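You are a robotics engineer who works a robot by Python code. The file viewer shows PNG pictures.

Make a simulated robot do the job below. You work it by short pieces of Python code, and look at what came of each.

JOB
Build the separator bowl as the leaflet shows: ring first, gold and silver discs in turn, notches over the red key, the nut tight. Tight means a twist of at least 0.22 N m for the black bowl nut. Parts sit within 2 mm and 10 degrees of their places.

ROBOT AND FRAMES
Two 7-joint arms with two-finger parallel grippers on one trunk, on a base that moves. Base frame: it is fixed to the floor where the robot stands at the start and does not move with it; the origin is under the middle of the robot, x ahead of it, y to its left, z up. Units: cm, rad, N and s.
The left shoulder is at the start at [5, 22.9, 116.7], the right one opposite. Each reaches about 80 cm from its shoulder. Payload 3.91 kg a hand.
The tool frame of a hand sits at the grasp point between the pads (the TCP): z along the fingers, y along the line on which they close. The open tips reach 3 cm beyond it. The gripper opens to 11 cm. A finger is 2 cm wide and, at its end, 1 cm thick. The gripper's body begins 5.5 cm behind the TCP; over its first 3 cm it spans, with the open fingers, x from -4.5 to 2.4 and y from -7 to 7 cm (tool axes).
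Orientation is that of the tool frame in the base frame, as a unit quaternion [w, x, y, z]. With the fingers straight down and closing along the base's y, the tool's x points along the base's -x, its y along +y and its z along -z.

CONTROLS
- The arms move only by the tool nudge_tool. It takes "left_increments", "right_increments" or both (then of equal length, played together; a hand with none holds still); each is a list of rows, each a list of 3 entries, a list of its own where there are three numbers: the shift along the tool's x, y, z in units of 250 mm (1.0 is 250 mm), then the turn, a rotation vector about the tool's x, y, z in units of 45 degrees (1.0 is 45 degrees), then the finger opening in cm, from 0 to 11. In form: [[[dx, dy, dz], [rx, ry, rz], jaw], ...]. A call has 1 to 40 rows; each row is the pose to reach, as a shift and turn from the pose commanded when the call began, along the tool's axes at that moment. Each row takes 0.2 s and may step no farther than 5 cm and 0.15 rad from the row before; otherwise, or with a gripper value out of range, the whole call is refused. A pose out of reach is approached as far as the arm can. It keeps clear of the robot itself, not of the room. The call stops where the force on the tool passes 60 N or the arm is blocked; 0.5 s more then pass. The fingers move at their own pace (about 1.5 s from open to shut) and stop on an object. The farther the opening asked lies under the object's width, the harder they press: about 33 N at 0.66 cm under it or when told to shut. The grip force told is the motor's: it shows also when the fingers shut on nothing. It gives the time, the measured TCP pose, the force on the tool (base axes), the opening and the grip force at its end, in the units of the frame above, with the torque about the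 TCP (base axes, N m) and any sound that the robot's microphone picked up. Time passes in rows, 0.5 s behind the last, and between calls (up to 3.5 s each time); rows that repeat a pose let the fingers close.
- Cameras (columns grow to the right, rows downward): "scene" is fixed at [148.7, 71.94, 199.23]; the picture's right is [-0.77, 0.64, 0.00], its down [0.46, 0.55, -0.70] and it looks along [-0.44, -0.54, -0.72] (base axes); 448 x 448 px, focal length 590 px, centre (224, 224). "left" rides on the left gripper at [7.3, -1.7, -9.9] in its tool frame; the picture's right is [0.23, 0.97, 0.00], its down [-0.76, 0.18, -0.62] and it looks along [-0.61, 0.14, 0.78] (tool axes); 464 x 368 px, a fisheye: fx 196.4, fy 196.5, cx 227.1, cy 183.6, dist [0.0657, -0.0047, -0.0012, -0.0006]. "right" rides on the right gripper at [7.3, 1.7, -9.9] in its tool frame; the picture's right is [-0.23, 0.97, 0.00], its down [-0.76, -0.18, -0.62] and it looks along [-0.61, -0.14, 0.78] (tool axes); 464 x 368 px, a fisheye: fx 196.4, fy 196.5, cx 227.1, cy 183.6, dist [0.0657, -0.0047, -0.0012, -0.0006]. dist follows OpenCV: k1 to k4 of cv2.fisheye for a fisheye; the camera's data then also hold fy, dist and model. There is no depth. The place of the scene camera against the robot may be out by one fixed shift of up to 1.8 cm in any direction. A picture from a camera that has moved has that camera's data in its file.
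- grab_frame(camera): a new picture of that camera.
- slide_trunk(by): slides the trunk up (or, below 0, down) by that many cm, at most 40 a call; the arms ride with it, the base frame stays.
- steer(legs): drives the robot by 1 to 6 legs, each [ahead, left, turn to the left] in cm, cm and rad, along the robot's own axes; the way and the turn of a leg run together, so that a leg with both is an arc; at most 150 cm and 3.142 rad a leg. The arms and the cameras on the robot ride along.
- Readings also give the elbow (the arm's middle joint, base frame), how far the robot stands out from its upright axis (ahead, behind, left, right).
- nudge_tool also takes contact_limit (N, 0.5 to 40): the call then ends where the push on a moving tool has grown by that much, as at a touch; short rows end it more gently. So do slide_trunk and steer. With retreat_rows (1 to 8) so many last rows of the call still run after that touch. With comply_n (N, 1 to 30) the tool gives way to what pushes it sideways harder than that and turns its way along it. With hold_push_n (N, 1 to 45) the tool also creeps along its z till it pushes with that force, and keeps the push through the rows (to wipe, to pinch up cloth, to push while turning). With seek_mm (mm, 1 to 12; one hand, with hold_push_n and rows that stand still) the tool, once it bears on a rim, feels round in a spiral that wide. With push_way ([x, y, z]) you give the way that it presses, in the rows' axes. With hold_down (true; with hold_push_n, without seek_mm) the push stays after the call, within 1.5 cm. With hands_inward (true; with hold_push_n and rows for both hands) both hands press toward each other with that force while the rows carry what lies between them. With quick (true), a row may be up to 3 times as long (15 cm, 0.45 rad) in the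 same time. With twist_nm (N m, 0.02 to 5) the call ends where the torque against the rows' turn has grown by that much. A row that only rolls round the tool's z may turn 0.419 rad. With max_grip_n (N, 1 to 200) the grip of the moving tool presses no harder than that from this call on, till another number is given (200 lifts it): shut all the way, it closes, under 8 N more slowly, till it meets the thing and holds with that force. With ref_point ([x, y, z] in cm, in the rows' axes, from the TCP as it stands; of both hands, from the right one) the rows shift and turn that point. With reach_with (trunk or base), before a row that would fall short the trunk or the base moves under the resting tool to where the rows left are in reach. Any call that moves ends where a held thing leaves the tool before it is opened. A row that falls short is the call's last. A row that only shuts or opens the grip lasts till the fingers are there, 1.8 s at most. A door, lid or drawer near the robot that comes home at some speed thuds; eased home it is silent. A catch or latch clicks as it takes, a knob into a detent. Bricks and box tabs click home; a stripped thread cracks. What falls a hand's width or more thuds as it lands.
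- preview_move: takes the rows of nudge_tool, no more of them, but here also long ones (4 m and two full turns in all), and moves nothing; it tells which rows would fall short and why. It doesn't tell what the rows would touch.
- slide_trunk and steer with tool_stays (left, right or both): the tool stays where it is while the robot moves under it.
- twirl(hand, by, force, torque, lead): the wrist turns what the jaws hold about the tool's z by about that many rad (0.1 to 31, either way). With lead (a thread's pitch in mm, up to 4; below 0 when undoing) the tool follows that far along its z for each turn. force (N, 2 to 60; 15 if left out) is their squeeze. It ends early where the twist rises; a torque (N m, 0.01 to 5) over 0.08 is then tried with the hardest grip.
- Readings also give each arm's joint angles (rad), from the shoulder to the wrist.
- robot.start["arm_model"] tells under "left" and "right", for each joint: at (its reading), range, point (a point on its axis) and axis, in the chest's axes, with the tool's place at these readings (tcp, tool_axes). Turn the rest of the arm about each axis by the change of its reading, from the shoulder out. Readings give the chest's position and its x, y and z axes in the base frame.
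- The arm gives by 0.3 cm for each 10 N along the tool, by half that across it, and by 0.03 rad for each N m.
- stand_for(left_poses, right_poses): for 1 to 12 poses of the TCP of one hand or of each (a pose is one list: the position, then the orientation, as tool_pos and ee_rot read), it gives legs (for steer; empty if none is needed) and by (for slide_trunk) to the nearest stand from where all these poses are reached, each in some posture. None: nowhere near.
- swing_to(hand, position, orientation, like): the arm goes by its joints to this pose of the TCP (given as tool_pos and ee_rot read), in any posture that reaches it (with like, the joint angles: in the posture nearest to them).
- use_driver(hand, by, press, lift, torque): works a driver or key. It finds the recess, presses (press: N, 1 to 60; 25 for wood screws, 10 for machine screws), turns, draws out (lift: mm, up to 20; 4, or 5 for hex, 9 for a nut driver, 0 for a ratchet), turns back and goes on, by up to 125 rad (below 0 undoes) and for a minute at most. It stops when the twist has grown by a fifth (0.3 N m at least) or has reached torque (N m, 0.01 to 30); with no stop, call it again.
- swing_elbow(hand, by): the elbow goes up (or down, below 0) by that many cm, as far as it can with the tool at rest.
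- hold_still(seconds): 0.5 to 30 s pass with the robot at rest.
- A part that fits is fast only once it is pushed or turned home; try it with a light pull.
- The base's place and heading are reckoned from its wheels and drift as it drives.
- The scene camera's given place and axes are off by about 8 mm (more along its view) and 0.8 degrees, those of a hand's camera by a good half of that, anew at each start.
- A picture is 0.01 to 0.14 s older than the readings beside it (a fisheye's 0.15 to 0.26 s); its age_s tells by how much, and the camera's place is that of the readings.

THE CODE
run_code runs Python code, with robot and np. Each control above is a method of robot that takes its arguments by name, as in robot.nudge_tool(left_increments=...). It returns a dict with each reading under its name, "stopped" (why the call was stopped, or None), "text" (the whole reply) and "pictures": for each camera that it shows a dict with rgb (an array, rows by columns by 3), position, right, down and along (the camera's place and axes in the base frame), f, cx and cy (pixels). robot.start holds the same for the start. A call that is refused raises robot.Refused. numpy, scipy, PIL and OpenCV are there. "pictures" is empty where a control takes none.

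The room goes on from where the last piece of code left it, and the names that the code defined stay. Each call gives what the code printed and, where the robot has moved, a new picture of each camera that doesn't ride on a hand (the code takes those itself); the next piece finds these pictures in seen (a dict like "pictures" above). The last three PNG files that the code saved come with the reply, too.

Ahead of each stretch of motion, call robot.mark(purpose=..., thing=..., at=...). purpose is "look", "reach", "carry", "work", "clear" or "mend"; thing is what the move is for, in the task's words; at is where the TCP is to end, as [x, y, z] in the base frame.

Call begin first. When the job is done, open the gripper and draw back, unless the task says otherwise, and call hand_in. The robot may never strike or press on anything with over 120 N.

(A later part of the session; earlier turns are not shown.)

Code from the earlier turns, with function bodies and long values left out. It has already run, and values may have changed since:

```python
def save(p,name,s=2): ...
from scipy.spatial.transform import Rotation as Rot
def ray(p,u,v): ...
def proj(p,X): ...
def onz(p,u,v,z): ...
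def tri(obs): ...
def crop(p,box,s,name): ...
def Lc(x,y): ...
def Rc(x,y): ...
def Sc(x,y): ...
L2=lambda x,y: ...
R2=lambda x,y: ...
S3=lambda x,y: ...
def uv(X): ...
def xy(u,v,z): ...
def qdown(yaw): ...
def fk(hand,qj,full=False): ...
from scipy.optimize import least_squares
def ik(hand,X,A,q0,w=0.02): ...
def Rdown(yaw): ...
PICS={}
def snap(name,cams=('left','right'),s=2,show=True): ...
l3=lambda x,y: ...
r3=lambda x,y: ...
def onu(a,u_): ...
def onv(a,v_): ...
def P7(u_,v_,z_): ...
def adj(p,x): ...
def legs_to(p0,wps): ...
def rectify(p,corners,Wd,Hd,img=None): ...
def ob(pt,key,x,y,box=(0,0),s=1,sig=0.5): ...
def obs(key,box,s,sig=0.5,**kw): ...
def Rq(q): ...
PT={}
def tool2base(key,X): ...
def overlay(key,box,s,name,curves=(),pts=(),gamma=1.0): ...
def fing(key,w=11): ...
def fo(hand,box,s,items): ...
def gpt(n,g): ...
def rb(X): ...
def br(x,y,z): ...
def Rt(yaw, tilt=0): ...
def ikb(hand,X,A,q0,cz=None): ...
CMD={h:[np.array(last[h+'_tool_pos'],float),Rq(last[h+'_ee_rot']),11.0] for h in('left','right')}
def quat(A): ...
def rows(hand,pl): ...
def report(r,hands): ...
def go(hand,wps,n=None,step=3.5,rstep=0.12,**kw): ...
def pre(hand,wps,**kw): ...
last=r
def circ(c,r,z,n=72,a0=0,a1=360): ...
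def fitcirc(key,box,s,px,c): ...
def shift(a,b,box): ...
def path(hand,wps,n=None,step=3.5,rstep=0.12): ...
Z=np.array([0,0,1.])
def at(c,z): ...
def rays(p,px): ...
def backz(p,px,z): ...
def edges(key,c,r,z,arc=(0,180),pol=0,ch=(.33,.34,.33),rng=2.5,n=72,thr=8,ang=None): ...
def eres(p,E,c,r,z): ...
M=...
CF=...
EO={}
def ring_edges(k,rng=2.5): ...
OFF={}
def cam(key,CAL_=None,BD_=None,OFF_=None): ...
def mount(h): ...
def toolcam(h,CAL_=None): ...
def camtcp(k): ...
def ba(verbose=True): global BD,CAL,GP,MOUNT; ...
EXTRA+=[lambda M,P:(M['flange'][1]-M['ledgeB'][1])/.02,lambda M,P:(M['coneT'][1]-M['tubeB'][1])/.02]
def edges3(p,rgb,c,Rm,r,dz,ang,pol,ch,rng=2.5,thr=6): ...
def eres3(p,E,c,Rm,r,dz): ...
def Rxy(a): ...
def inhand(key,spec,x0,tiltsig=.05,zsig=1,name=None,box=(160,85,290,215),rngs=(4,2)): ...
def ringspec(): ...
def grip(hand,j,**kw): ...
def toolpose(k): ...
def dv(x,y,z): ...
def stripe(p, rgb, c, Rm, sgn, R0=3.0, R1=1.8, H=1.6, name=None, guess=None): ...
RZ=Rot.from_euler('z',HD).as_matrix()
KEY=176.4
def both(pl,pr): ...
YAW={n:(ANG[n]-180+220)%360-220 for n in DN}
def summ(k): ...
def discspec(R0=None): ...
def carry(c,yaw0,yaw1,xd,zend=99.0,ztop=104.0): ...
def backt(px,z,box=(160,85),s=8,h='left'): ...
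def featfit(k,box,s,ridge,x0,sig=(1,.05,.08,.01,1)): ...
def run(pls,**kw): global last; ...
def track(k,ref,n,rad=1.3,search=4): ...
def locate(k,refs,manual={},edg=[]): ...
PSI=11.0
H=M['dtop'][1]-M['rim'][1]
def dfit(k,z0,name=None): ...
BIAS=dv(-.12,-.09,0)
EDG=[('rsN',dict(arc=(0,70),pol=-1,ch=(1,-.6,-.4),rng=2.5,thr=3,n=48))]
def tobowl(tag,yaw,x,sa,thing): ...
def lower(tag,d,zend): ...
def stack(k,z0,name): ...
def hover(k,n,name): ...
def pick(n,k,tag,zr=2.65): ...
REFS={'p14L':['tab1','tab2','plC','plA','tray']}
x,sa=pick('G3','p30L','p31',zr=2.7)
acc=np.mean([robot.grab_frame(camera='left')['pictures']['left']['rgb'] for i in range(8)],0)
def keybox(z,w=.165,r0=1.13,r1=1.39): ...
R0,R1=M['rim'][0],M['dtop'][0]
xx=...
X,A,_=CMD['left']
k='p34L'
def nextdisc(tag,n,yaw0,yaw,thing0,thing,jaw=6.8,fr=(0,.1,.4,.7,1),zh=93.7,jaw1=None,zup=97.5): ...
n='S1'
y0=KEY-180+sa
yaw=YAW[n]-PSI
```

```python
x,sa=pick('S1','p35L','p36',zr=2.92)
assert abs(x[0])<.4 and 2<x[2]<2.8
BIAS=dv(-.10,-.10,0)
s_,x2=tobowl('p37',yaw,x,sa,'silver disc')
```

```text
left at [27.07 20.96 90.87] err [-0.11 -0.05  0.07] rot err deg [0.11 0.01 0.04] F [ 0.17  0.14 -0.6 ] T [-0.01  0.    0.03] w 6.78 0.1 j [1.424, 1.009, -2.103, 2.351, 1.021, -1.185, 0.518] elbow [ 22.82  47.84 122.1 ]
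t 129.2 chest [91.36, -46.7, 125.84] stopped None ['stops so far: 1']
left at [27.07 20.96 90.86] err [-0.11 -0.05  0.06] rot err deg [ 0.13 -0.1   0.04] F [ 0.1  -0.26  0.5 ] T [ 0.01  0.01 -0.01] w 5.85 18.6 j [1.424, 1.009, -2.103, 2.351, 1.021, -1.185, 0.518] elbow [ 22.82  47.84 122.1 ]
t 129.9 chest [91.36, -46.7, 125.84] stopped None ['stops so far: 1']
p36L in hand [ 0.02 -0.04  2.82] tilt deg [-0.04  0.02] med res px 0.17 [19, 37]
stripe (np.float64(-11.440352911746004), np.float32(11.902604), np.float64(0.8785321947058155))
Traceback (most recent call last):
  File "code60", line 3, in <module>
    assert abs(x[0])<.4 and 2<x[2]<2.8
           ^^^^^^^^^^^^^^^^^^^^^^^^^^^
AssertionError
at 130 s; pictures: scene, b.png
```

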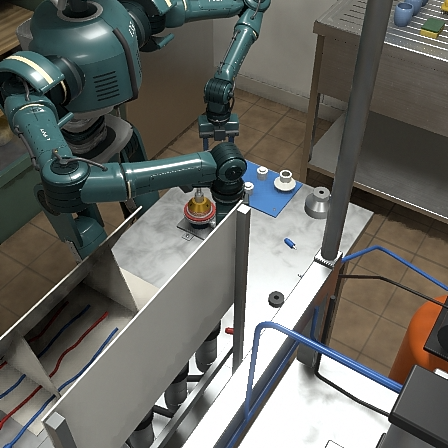

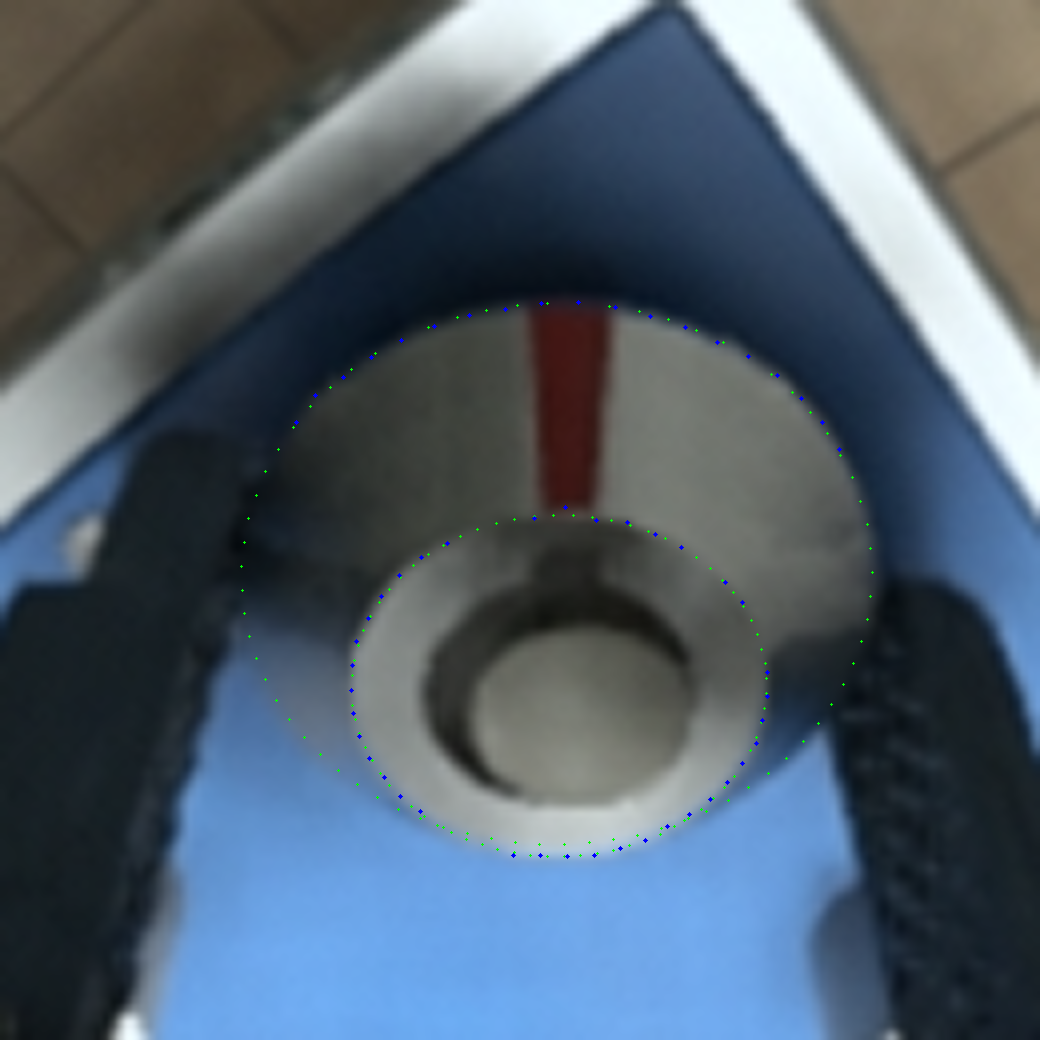

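```python
robot.mark(purpose='carry',thing='silver disc',at=at(M['bc'],96.2).tolist())
X,A,_=CMD['left']
go('left',[(X+1.2*Z,A,0)],n=3)
snap('p36b',('left',),show=False)
xb,sab=dfit('p36bL',x[2],'b.png')
def carry(c,yaw0,yaw1,xd,zend=99.0,ztop=104.2):
    b=M['bc']; X=CMD['left'][0]; d=(b-X[:2]); L_=np.linalg.norm(d); d/=L_
    A1=Rt(yaw1); off=-A1@[xd[0],xd[1],0]+BIAS
    return [(at(X,93.5),Rt(yaw0),0),(at(b-d*5.5,ztop-.3),Rt(yaw0+(yaw1-yaw0)*.85),0),(at(b,ztop-.2)+off,A1,0),(at(b,zend)+off,A1,0)]
if np.linalg.norm(xb[:3]-x[:3])<.08 and last['left_width']>5.78:
    x=(x+xb)/2; sa=(sa+sab)/2
    BIAS=dv(-.10,-.10,0)
    s_,x2=tobowl('p37',yaw,x,sa,'silver disc')
```

```text
left at [27.11 21.13 91.98] err [-0.07  0.12 -0.02] rot err deg [-0.13  0.1   0.04] F [ 0.6  -0.38 -0.1 ] T [-0.02  0.02 -0.01] w 5.85 18.9 j [1.45, 1.026, -2.087, 2.375, 1.054, -1.206, 0.508] elbow [ 22.76  48.23 122.6 ]
t 130.6 chest [91.36, -46.7, 125.84] stopped None ['stops so far: 1']
p36bL in hand [ 0.03 -0.05  2.8 ] tilt deg [-0.05 -0.03] med res px 0.15 [19, 36]
stripe (np.float64(-11.372830415073622), np.float32(11.970154), np.float64(0.8777477960868982))
left at [35.57 -4.02 98.75] err [-0.09  0.04 -0.15] rot err deg [-0.1  -0.05 -0.16] F [-0.32  1.24 -0.5 ] T [ 0.02 -0.04 -0.  ] w 5.85 18.3 j [1.517, 0.148, -1.787, 1.782, 1.468, -1.363, 1.386] elbow [ 36.12  25.53 123.92]
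t 134.7 chest [91.53, -46.57, 126.26] stopped None ['stops so far: 1']
p37L used ['tab1', 'tab2', 'plC', 'plA'] res [ 0.   0.1  0.4  0.1 -0.1 -0.  -0.2 -0.1] tool [35.61 -3.97 98.76] tool-cmd [-0.06  0.09 -0.13]
p37L in hand [ 0.02 -0.05  2.8 ] tilt deg [-0.    0.05] med res px 0.09 [4, 31]
stripe (np.float64(-11.020362702594639), np.float32(13.245231), np.float64(0.8785312982386588))
spindle in tool [-0.12  0.01  0.7 ] hole [ 0.03 -0.05] [ 0.02 -0.05] key -11.511829221075775 notch -11.406591663409813 -11.020362702594639 sp px [565.29 866.74]
at 135 s; pictures: scene, b.png, a.png
```

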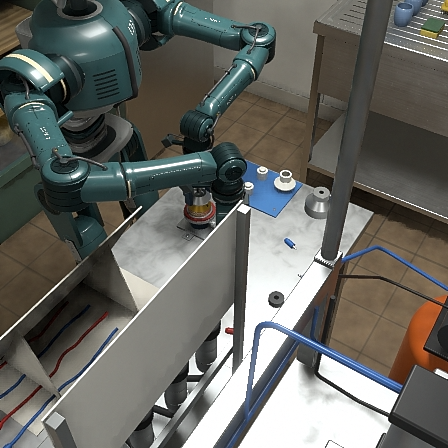

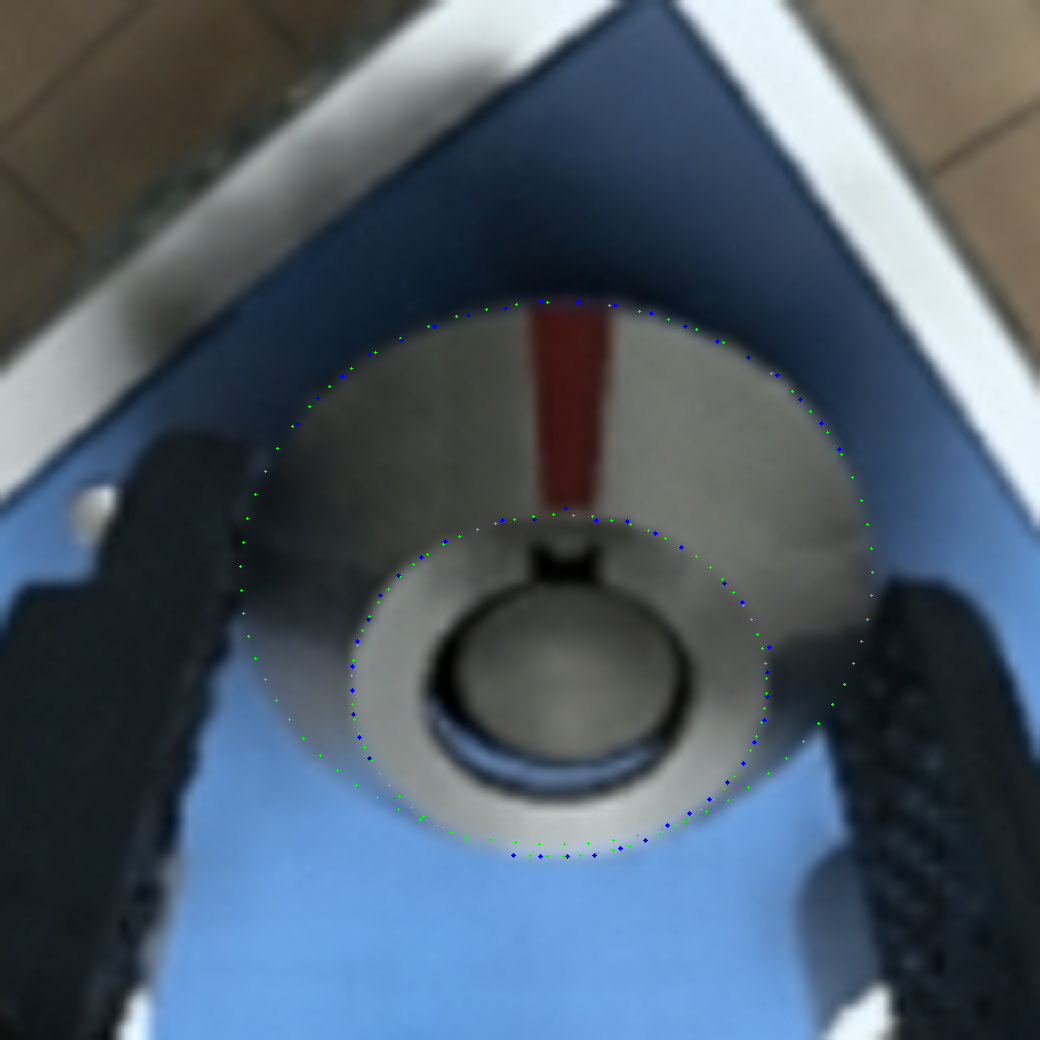

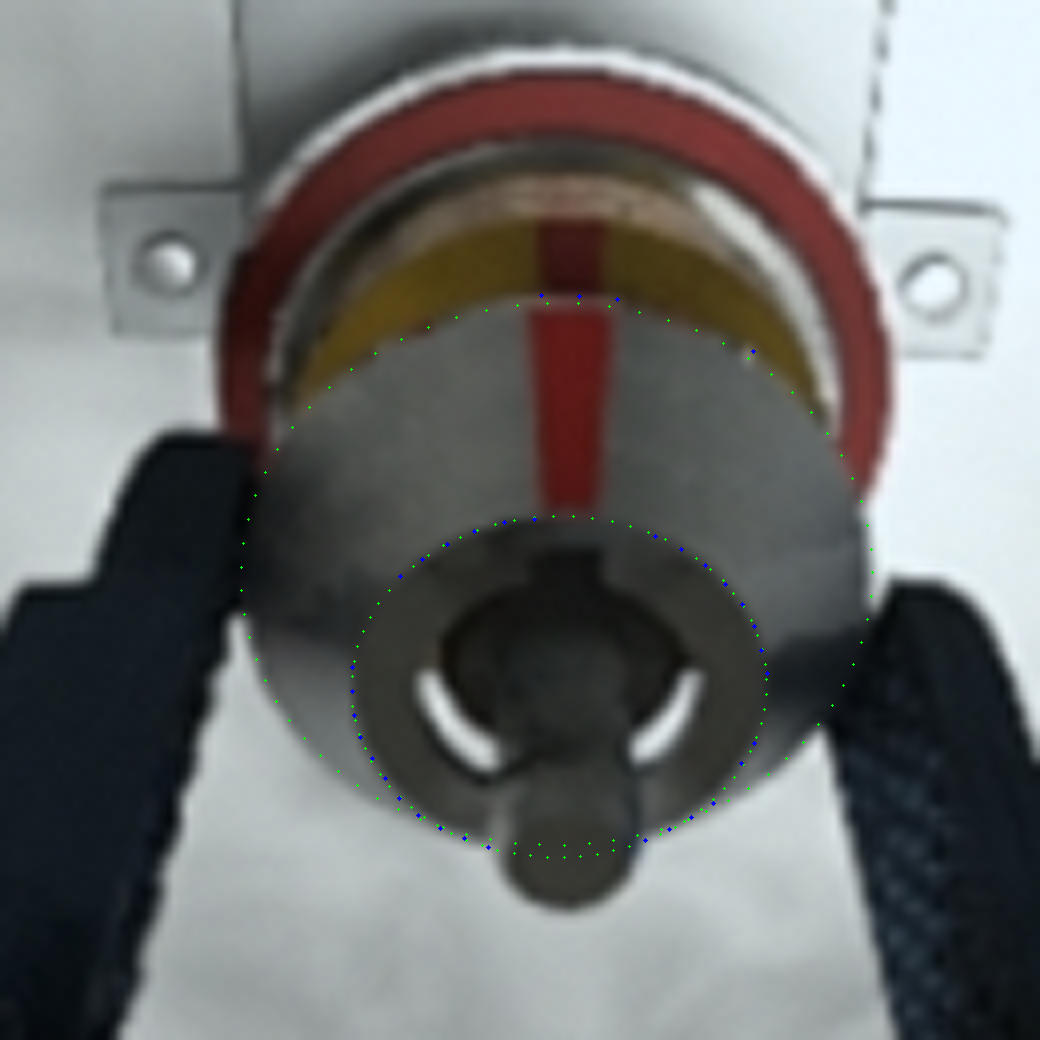

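```python
r=lower('p38',[-.02,.02],96.16)
k='p38L'
locate(k,{'p37L':['plA','plC','tab1','tab2']},edg=EDG)
overlay(k,(180,105,280,205),10,'a.png',[keybox(94.93),circ(M['bc'],1.768,94.88),circ(M['bc'],2.95,94.88-H)],gamma=.55)
```

```text
left at [35.74 -3.92 96.41] err [0.05 0.13 0.25] rot err deg [-0.01 -0.26 -0.16] F [ 0.71 -0.87  8.4 ] T [ 0.04 -0.03 -0.  ] w 5.85 18.9 j [1.471, 0.141, -1.819, 1.758, 1.417, -1.332, 1.381] elbow [ 35.64  24.91 122.75]
t 136.9 chest [91.53, -46.62, 126.27] stopped None ['stops so far: 1']
p38L used ['plA', 'plC', 'tab1', 'tab2'] res [ 0.1 -0.2  0.1 -0.1  0.4  0.2 -0.3  0.1] tool [35.73 -3.93 96.18] tool-cmd [0.04 0.11 0.02]
at 137 s; pictures: scene, a.png
```

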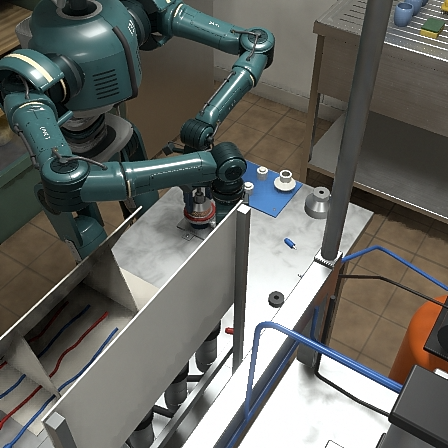

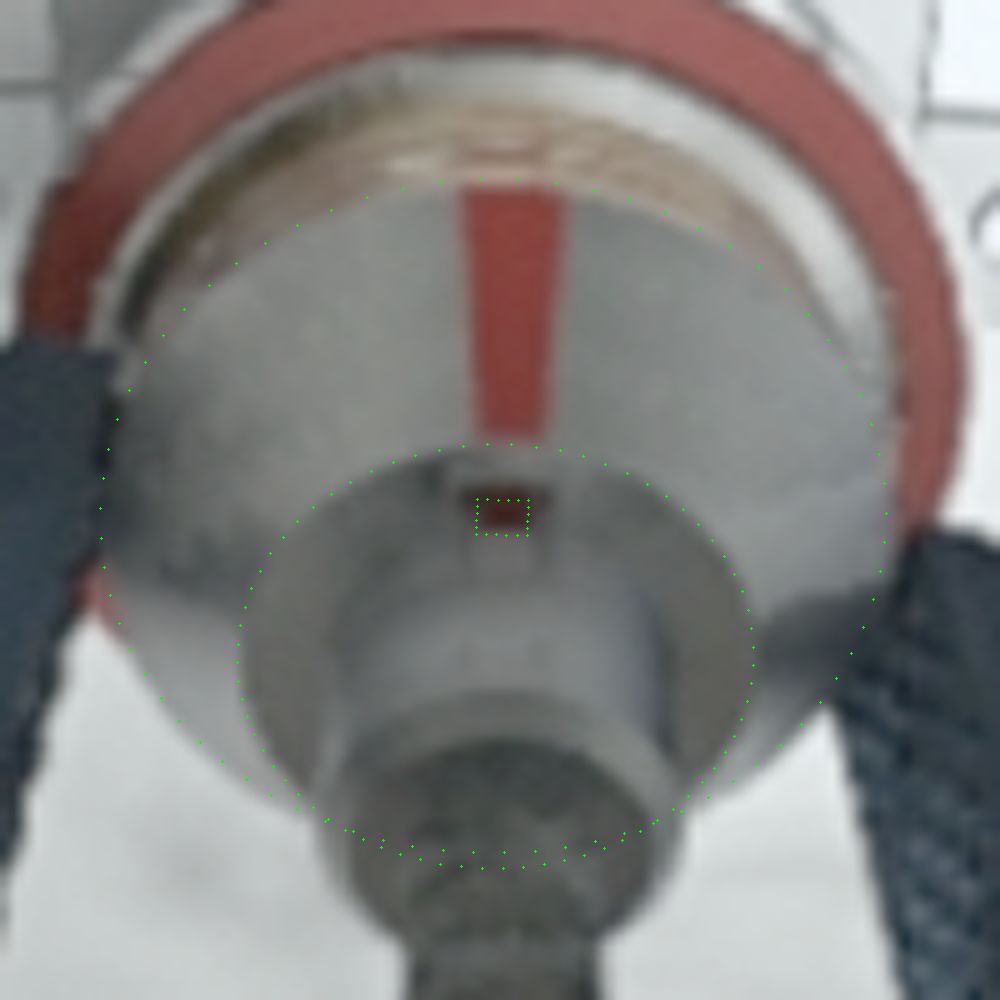

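```python
obs('p30L',(0,0),3,ms1=(1027,119),mcA=(1095,83),mcB=(529,35),tab2=(1128,523),pS3=(956,457),pTD=(683,169),plB=(1192,437))
M['cTD']=PT['pTD'][:2].copy(); M['tdrim']=np.array([2.95,87.88]);M['tdn']=np.array([1.6,1.2,91.25])
CF['tdrim']=lambda M:(M['cTD'],*M['tdrim']);CF['tdo']=lambda M:(M['cTD'],M['tdn'][0],M['tdn'][2]);CF['tdi']=lambda M:(M['cTD'],M['tdn'][1],M['tdn'][2])
k='p30L'
EO[k,'tdrim']=edges(k,*CF['tdrim'](M),pol=-1,ch=(1,0,0),rng=3.5,n=36);EO[k,'tdo']=edges(k,*CF['tdo'](M),pol=-1,rng=3.5,n=24);EO[k,'tdi']=edges(k,*CF['tdi'](M),pol=1,rng=3.5,n=24)
for k in('p10R','p11R','p14L','p18L','p4R'): EO[k,'tdrim']=edges(k,*CF['tdrim'](M),arc=(0,45),pol=-1,ch=(1,0,0),rng=2.5,n=36)
EXTRA.append(lambda M,P:(M['cTD']-P['pTD'][:2])/.02)
keep={k:v.copy() for k,v in OFF.items()}
ba(False);summ('p30L');print(rb(at(M['cTD'],0)),M['tdrim'],M['tdn'],'hood',rb(PT['hood']),'nut',rb(PT['nut']))
y0=KEY-180+sa; yaw=-10
nextdisc('p39','TD',y0,yaw,'silver disc','white top disc',zh=95.6,jaw1=4.4,zup=98.5)
stack('p39R',94.9,'b.png');k='p39L';save(PICS[k],'c.png',3)
Xt,At=locate(k,{'p18L':['ms1','mcA','tab2']})
overlay(k,(160,85,290,215),8,'a.png',[circ(*CF[a](M)) for a in('tdrim','tdo','tdi')])
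```

```text
[-0.267 -0.221 -0.041  0.002  0.003  0.002] [ 0.031  0.049 -0.223 -0.007  0.012 -0.002] OFF [ 0.017  0.046 -0.038  0.     0.     0.001] bowl [35.674 -4.016 -0.005] [ 2.951 87.927] [ 1.769 89.49 ] [ 2.826 91.781] [ 1.703 93.231]
[49.07 19.64 -0.01] [ 3.   87.86] [ 1.6   1.19 91.13] hood [60.72 16.62 92.15] nut [ 64.21 -16.92  87.21]
left at [35.74 -3.92 96.41] err [0.05 0.13 0.25] rot err deg [ 0.05 -0.1  -0.32] F [ 0.65  0.47 -0.6 ] T [0.04 0.01 0.03] w 6.83 0.0 j [1.471, 0.141, -1.819, 1.758, 1.421, -1.333, 1.381] elbow [ 35.95  25.31 122.95]
t 137.9 chest [91.53, -46.58, 126.26] stopped None ['stops so far: 1']
left at [49.1  19.64 95.63] err [0.05 0.18 0.04] rot err deg [ 0.16 -0.3   0.13] F [-0.16 -0.59 -0.4 ] T [ 0.03 -0.03 -0.03] w 4.42 0.1 j [1.463, 0.696, -1.784, 1.592, 1.473, -1.29, 0.745] elbow [ 29.74  41.02 122.81]
t 141.7 chest [91.52, -46.57, 126.23] stopped None ['stops so far: 1']
p39R used ['tab1', 'plD', 'tray', 'nut'] res [-0.   0.   0.1  0.1  0.1 -0.2  0.   0. ] tool [ 51.97 -19.13 105.95] tool-cmd [-0.04 -0.13 -0.06]
stack top [94.89] 25 0.24496079819760763
p39L used [] res [] tool [49.08 19.61 95.58] tool-cmd [ 0.02  0.15 -0.02]
at 142 s; pictures: scene, b.png, c.png, a.png
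```

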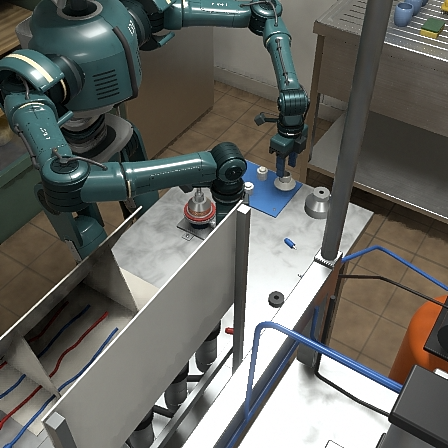

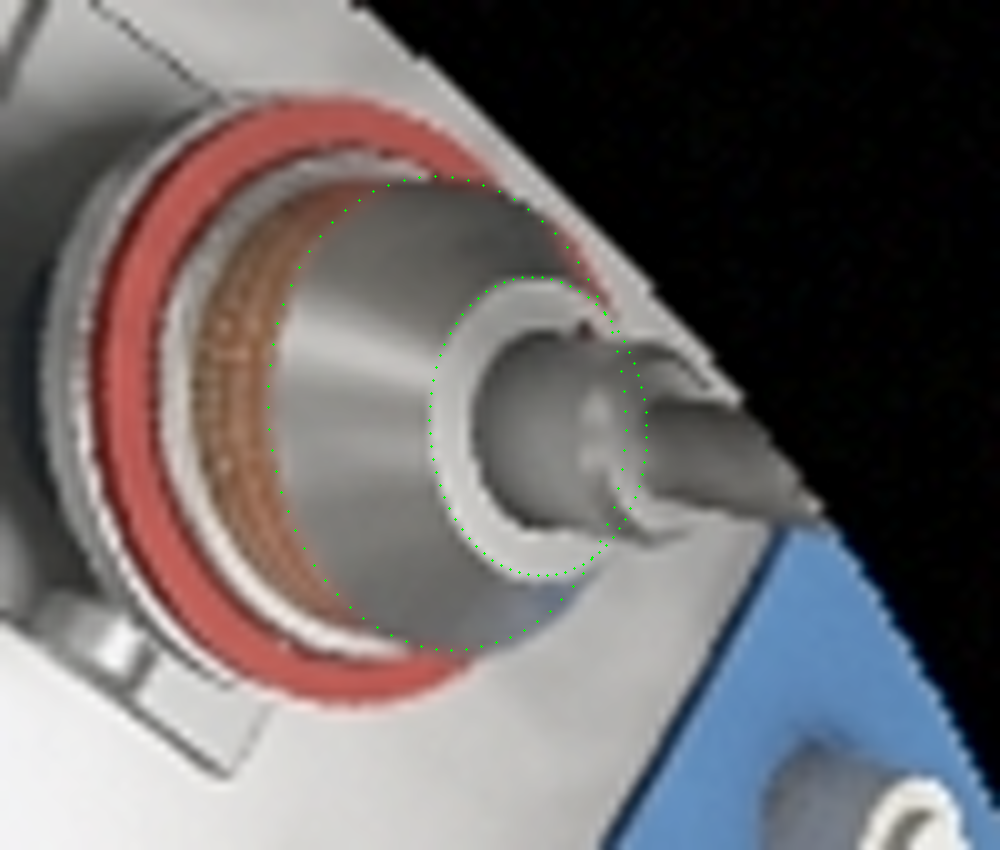

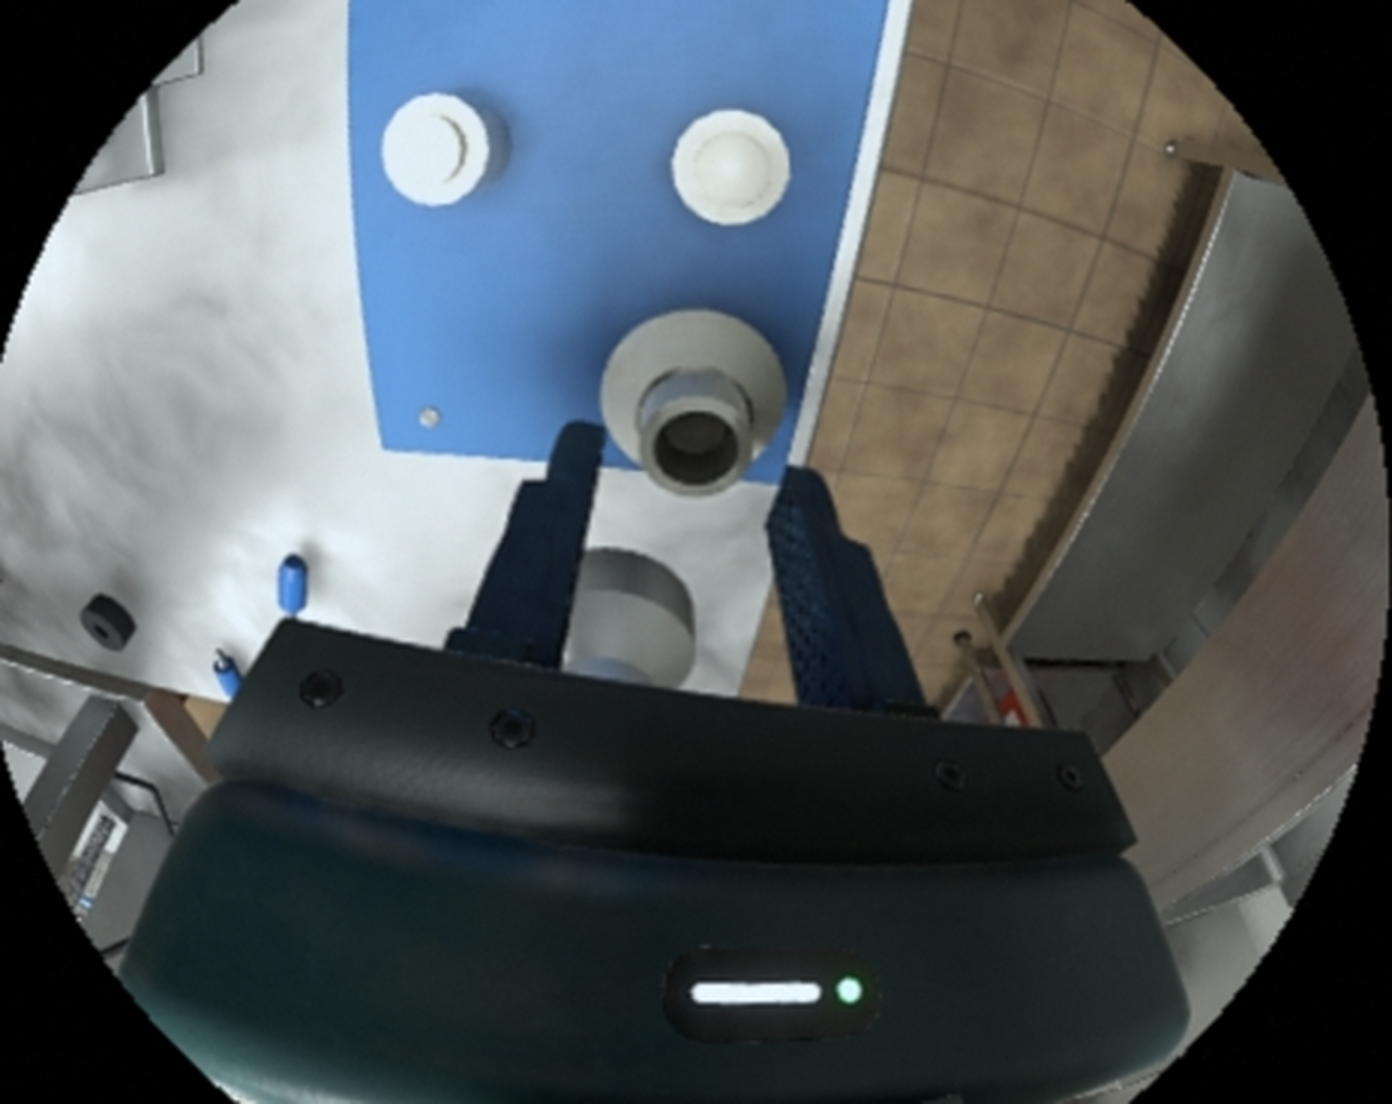

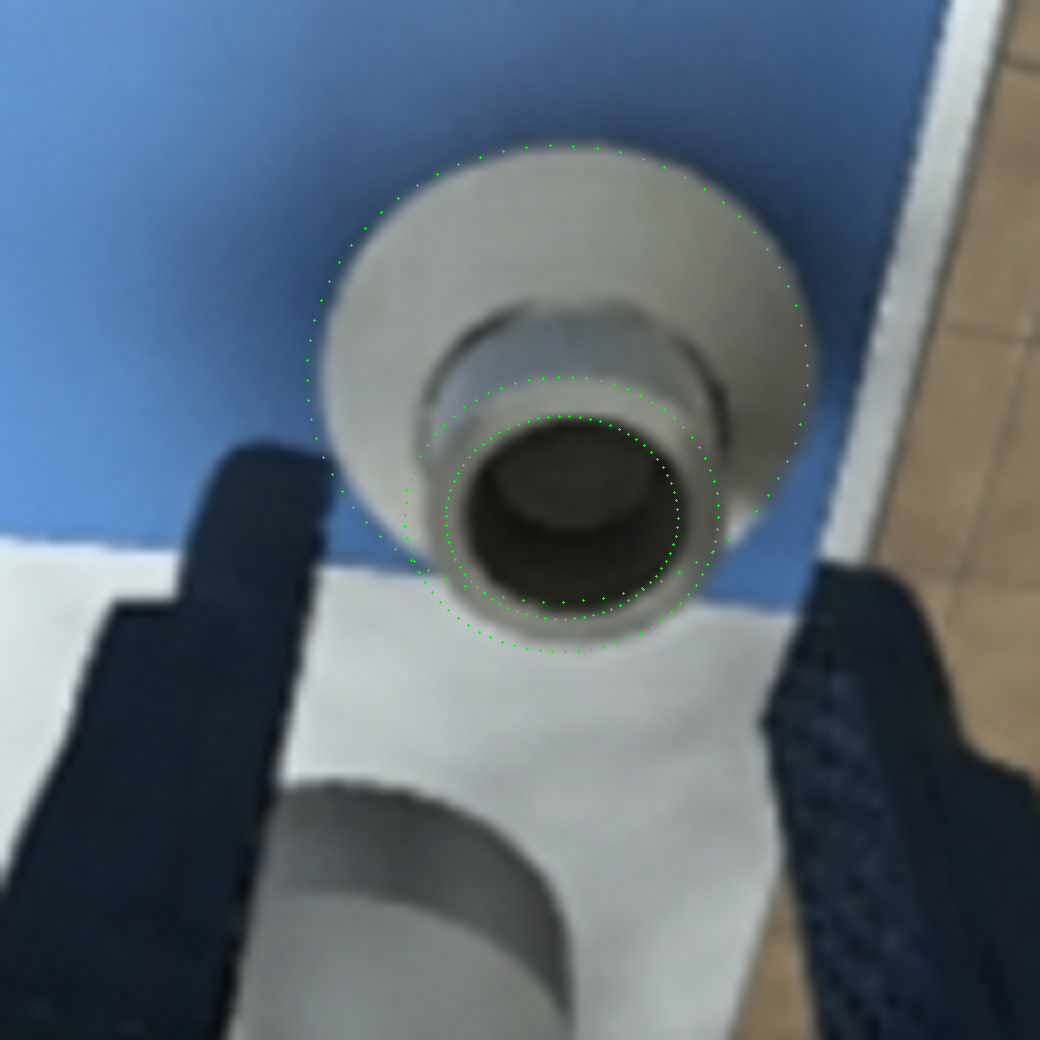

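```python
HT=M['tdn'][2]-M['tdrim'][1]
TS=[(2.97,0,np.r_[-100:85:6],-1,(1,0,0)),(1.17,-HT,np.r_[-180:180:10],1,(.33,.34,.33))]
x=inhand(k,TS,[0,.15,Xt[2]-M['tdrim'][1],0,0],tiltsig=.003,zsig=.07,rngs=(3,1.5))
X,A,j=CMD['left']; X1=at(X+A@[x[0],x[1],0]*.7,92.95)
r=go('left',[(X1+1.6*Z,A,j),(X1,A,j)],n=6,contact_limit=5); assert not r['stopped']
r=grip('left',0,max_grip_n=20)
snap('p40',('left',),show=False)
z=(r['left_tool_pos'][2]+camtcp('p40L')[0][2])/2
TS[0]=(2.97,0,np.r_[-70:50:6],-1,(1,0,0))
x=inhand('p40L',TS,[0,0,z-M['tdrim'][1],0,0],tiltsig=.005,zsig=.06,rngs=(3,1.5),name='a.png')
```

```text
p39L in hand [0.08 0.16 7.81] tilt deg [0.24 0.9 ] med res px 0.11 [31, 36]
left at [48.94 20.01 92.95] err [-0.08  0.43  0.01] rot err deg [ 0.16 -0.3   0.13] F [ 0.18 -0.08 -0.  ] T [0.03 0.02 0.01] w 4.42 0.1 j [1.431, 0.684, -1.822, 1.564, 1.452, -1.23, 0.74] elbow [ 30.02  40.82 122.22]
t 143.3 chest [91.53, -46.58, 126.28] stopped None ['stops so far: 1']
left at [49.05 19.81 92.91] err [ 0.03  0.23 -0.03] rot err deg [ 0.05 -0.1   0.13] F [-0.07 -0.41 -0.3 ] T [-0.    0.02 -0.  ] w 3.07 19.3 j [1.428, 0.684, -1.82, 1.557, 1.457, -1.23, 0.733] elbow [ 30.21  40.72 121.85]
t 144.4 chest [91.53, -46.58, 126.28] stopped None ['stops so far: 1']
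p40L in hand [-0.02 -0.06  4.84] tilt deg [0.02 1.19] med res px 0.09 [20, 33]
at 144 s; pictures: scene, a.png
```

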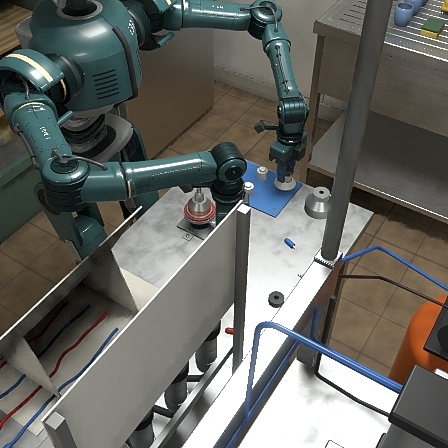

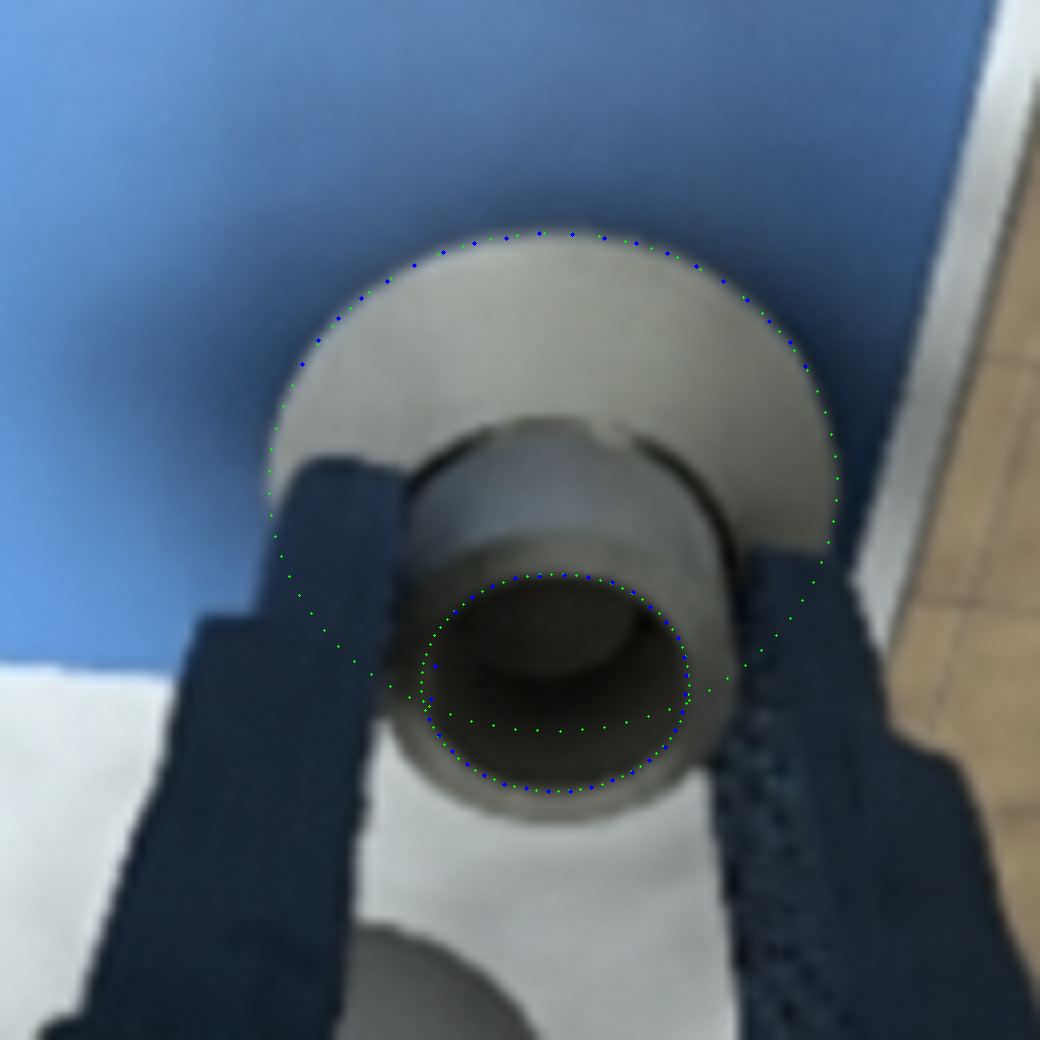

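```python
X,A,_=CMD['left']; T=br(35.62,-4.06,0); d=(T-X)[:2]; d/=np.linalg.norm(d); A1=Rt(-15)
robot.mark(purpose='carry',thing='white top disc',at=at(T,98.5).tolist())
w=[(X+2.8*Z,A,0),(at(T[:2]-d*5.5,105.8),A1,0),(at(T,105.9),A1,0),(at(T,101.7),A1,0)]
pre('left',w,step=2.5); go('left',w,step=2.5)
snap('p41',show=False);k='p41L'
Xt,At=locate(k,REFS,edg=EDG)
x2=inhand(k,TS,np.r_[x[:3],0,0],tiltsig=.005,zsig=.06,rngs=(3,1.5),name='a.png')
s_=At.T@(at(M['bc'],Xt[2]-3.6)-Xt);print('spindle in tool',s_)
```

```text
preview every row is in reach
left at [ 35.88  -3.94 101.56] err [ 0.24  0.11 -0.14] rot err deg [0.05 0.15 0.16] F [-0.42  0.52 -0.6 ] T [ 0.   -0.02 -0.03] w 3.07 19.0 j [1.58, 0.155, -1.751, 1.796, 1.541, -1.395, 1.382] elbow [ 36.23  25.7  125.98]
t 148.7 chest [91.38, -46.63, 125.97] stopped None ['stops so far: 1']
p41L used ['tab1', 'tab2', 'plC', 'plA', 'tray'] res [-0.4 -0.3  0.2 -0.2 -0.2 -0.1  0.2  0.1  1.   0. ] tool [ 35.88  -3.97 101.61] tool-cmd [ 0.24  0.08 -0.09]
p41L in hand [-0.07 -0.04  4.85] tilt deg [0.03 0.12] med res px 0.11 [18, 17]
spindle in tool [ 0.16 -0.08  3.6 ]
at 149 s; pictures: scene, a.png
```

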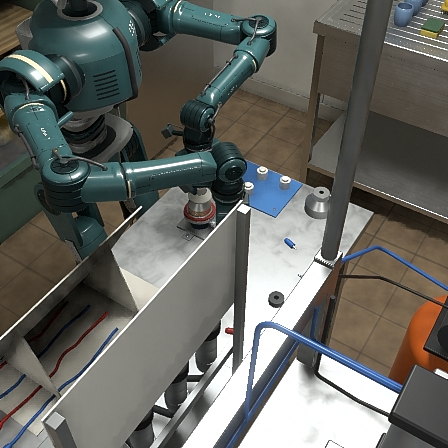

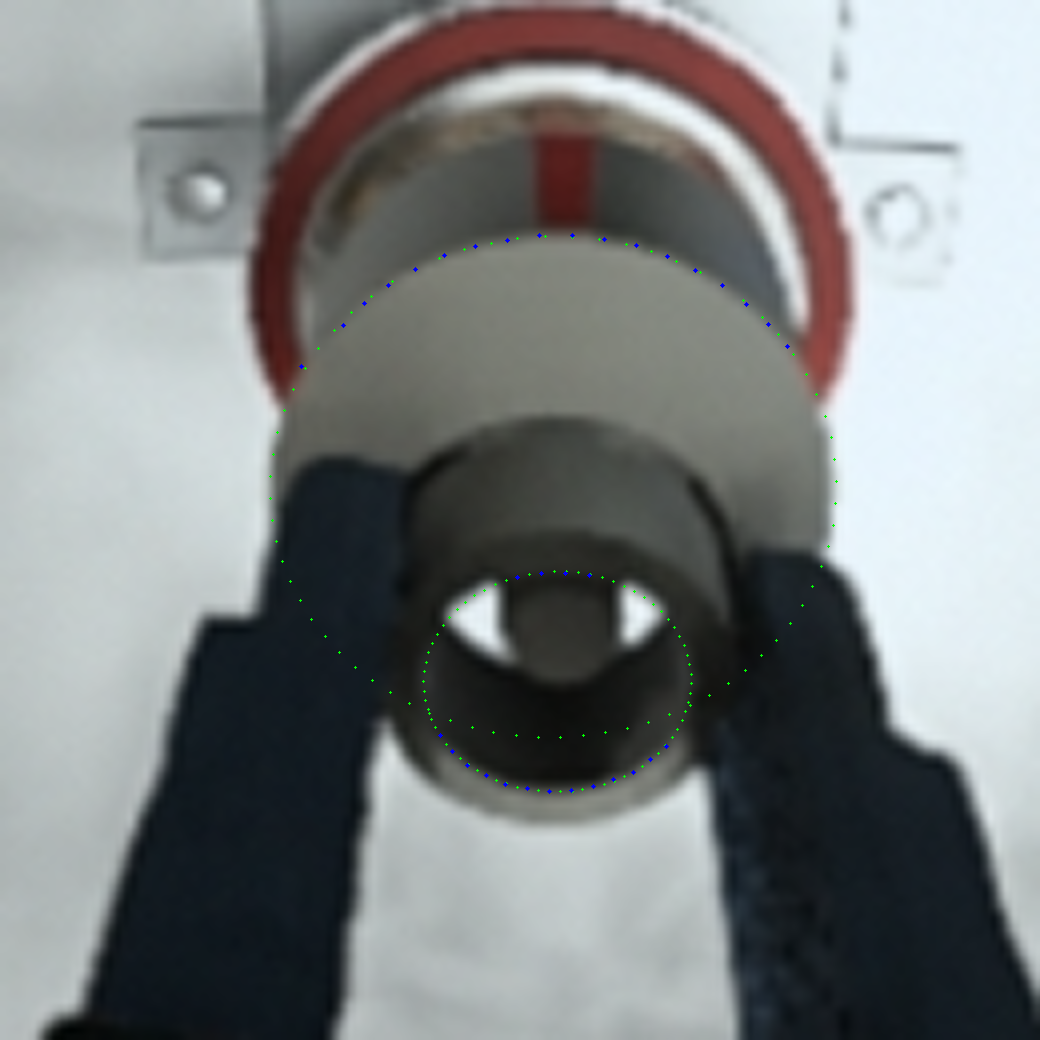

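```python
X,A,_=CMD['left']; X1=X+A@[.19,-.02,0]; X2=X+A@[.09,-.01,0]
r=go('left',[(at(X1,101.3),A,0),(at(X1,100.4),A,0),(at(X2,98.45),A,0)],n=11,contact_limit=8)
snap('p42',show=False);k='p42L'
Xt,At=locate(k,REFS,edg=EDG)
x2=inhand(k,TS,np.r_[x[:3],0,0],tiltsig=.02,zsig=.06,rngs=(3,1.5),name='a.png')
print('rim',rb(Xt+At@x2[:3]))
overlay('p42R',(340,0,440,85),10,'b.png',[circ(M['bc'],2.95,93.6)],gamma=.8)
```

```text
left at [35.51 -3.92 98.75] err [-0.04  0.12  0.3 ] rot err deg [ 0.25 -0.26  0.08] F [ 0.07 -0.58 -0.6 ] T [-0.02 -0.05 -0.01] w 3.06 18.9 j [1.529, 0.143, -1.794, 1.785, 1.477, -1.36, 1.396] elbow [ 36.01  25.59 124.39]
t 151.4 chest [91.38, -46.63, 125.97] stopped stopped in row 11 (left hand): the force on the tool changed by as much as was asked; the commanded pose now lies on the row's line, as far along as the tool got ['stops so far: 1', "stopped in row 11 (left hand): the force on the tool changed by as much as was asked; the commanded pose now lies on the row's line, as far along as the tool got"]
p42L used ['tab1', 'tab2', 'plC', 'plA', 'tray'] res [-0.2 -0.2 -0.2  0.  -0.  -0.1  0.2 -0.   1.2  0.4] tool [35.59 -3.95 98.73] tool-cmd [ 0.06  0.09 -0.01]
p42L in hand [-0.05 -0.06  4.82] tilt deg [0.06 0.44] med res px 0.12 [16, 11]
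rim [35.65 -3.99 93.92]
at 151 s; pictures: scene, a.png, b.png
```

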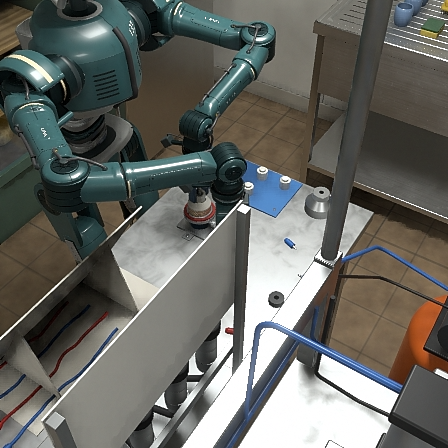

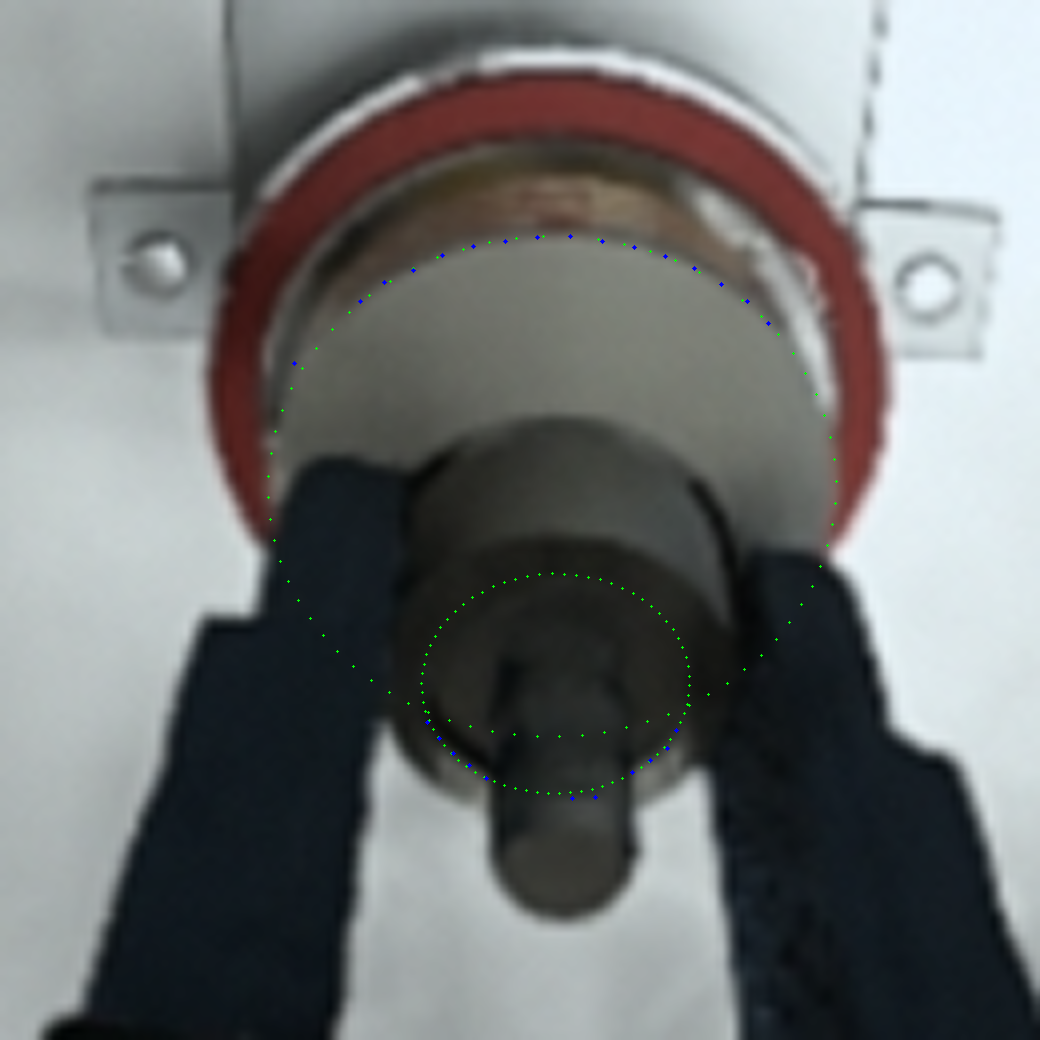

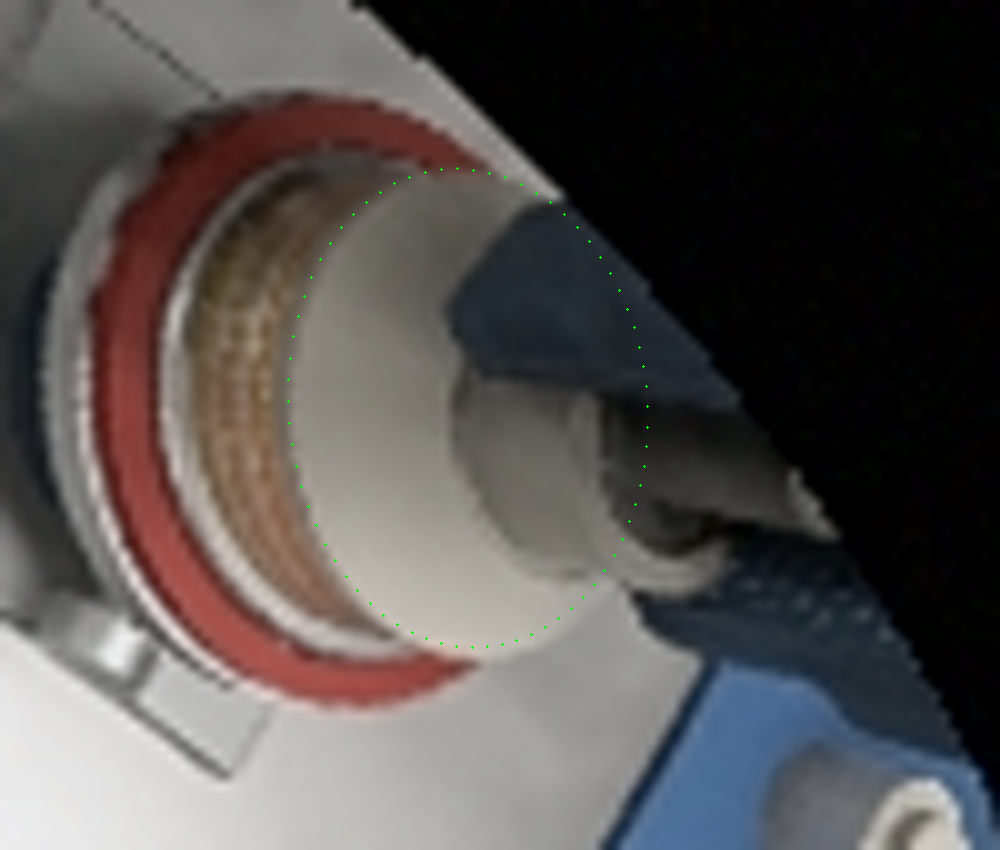

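```python
M['cH']=PT['hood'][:2].copy()
nextdisc('p43','H',-15,-15,'white top disc','hood',jaw=4.4,zh=96.6,jaw1=6.0,zup=100.5)
k='p43L';save(PICS[k],'c.png',3)
Xt,At=locate(k,{'p39L':['ms1','mcA']})
overlay(k,(160,75,290,205),8,'a.png',[circ(M['cH'],2.2,92.15),circ(M['cH'],3.95,85.95)])
k='p43R';locate(k,{'p11R':['tab1','plD','tray','nut','ms1']})
E=edges(k,M['bc'],1.58,97.0,arc=(0,120),pol=0,rng=2.5,n=48,thr=3)
s=least_squares(lambda v:eres(cam(k),E,M['bc'],1.58,v[0])/.3,[97.],loss='cauchy');print('TD top',s.x,len(E))
overlay(k,(340,0,440,85),10,'b.png',[circ(M['bc'],2.97,s.x[0]-HT),circ(M['bc'],1.58,s.x[0])],gamma=1)
```

```text
left at [35.51 -3.92 98.74] err [-0.02  0.11 -0.01] rot err deg [ 0.31 -0.11  0.08] F [ 0.52 -0.56 -0.  ] T [-0.   -0.01  0.01] w 4.37 0.1 j [1.529, 0.143, -1.794, 1.785, 1.477, -1.36, 1.396] elbow [ 36.01  25.59 124.39]
t 152.0 chest [91.38, -46.63, 125.97] stopped None ['stops so far: 1']
left at [60.82 16.54 96.59] err [0.14 0.09 0.  ] rot err deg [ 0.31 -0.11 -0.  ] F [ 0.31 -0.03 -0.2 ] T [-0.02  0.03 -0.04] w 6.07 0.1 j [1.45, 0.312, -1.723, 0.869, 1.599, -1.354, 0.302] elbow [ 34.96  30.2  122.4 ]
t 156.0 chest [91.38, -46.62, 125.94] stopped None ['stops so far: 1']
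p43L used ['ms1', 'mcA'] res [-0.4  0.2  0.5 -1.1] tool [60.76 16.55 96.56] tool-cmd [ 0.07  0.11 -0.03]
p43R used ['tab1', 'plD', 'tray', 'nut', 'ms1'] res [ 0.1  0.1  0.1  0.1  0.1 -0.1 -0.   0.  -0.  -0.2] tool [ 51.97 -19.11 105.93] tool-cmd [-0.04 -0.12 -0.08]
TD top [97.01] 23
at 156 s; pictures: scene, c.png, a.png, b.png
```

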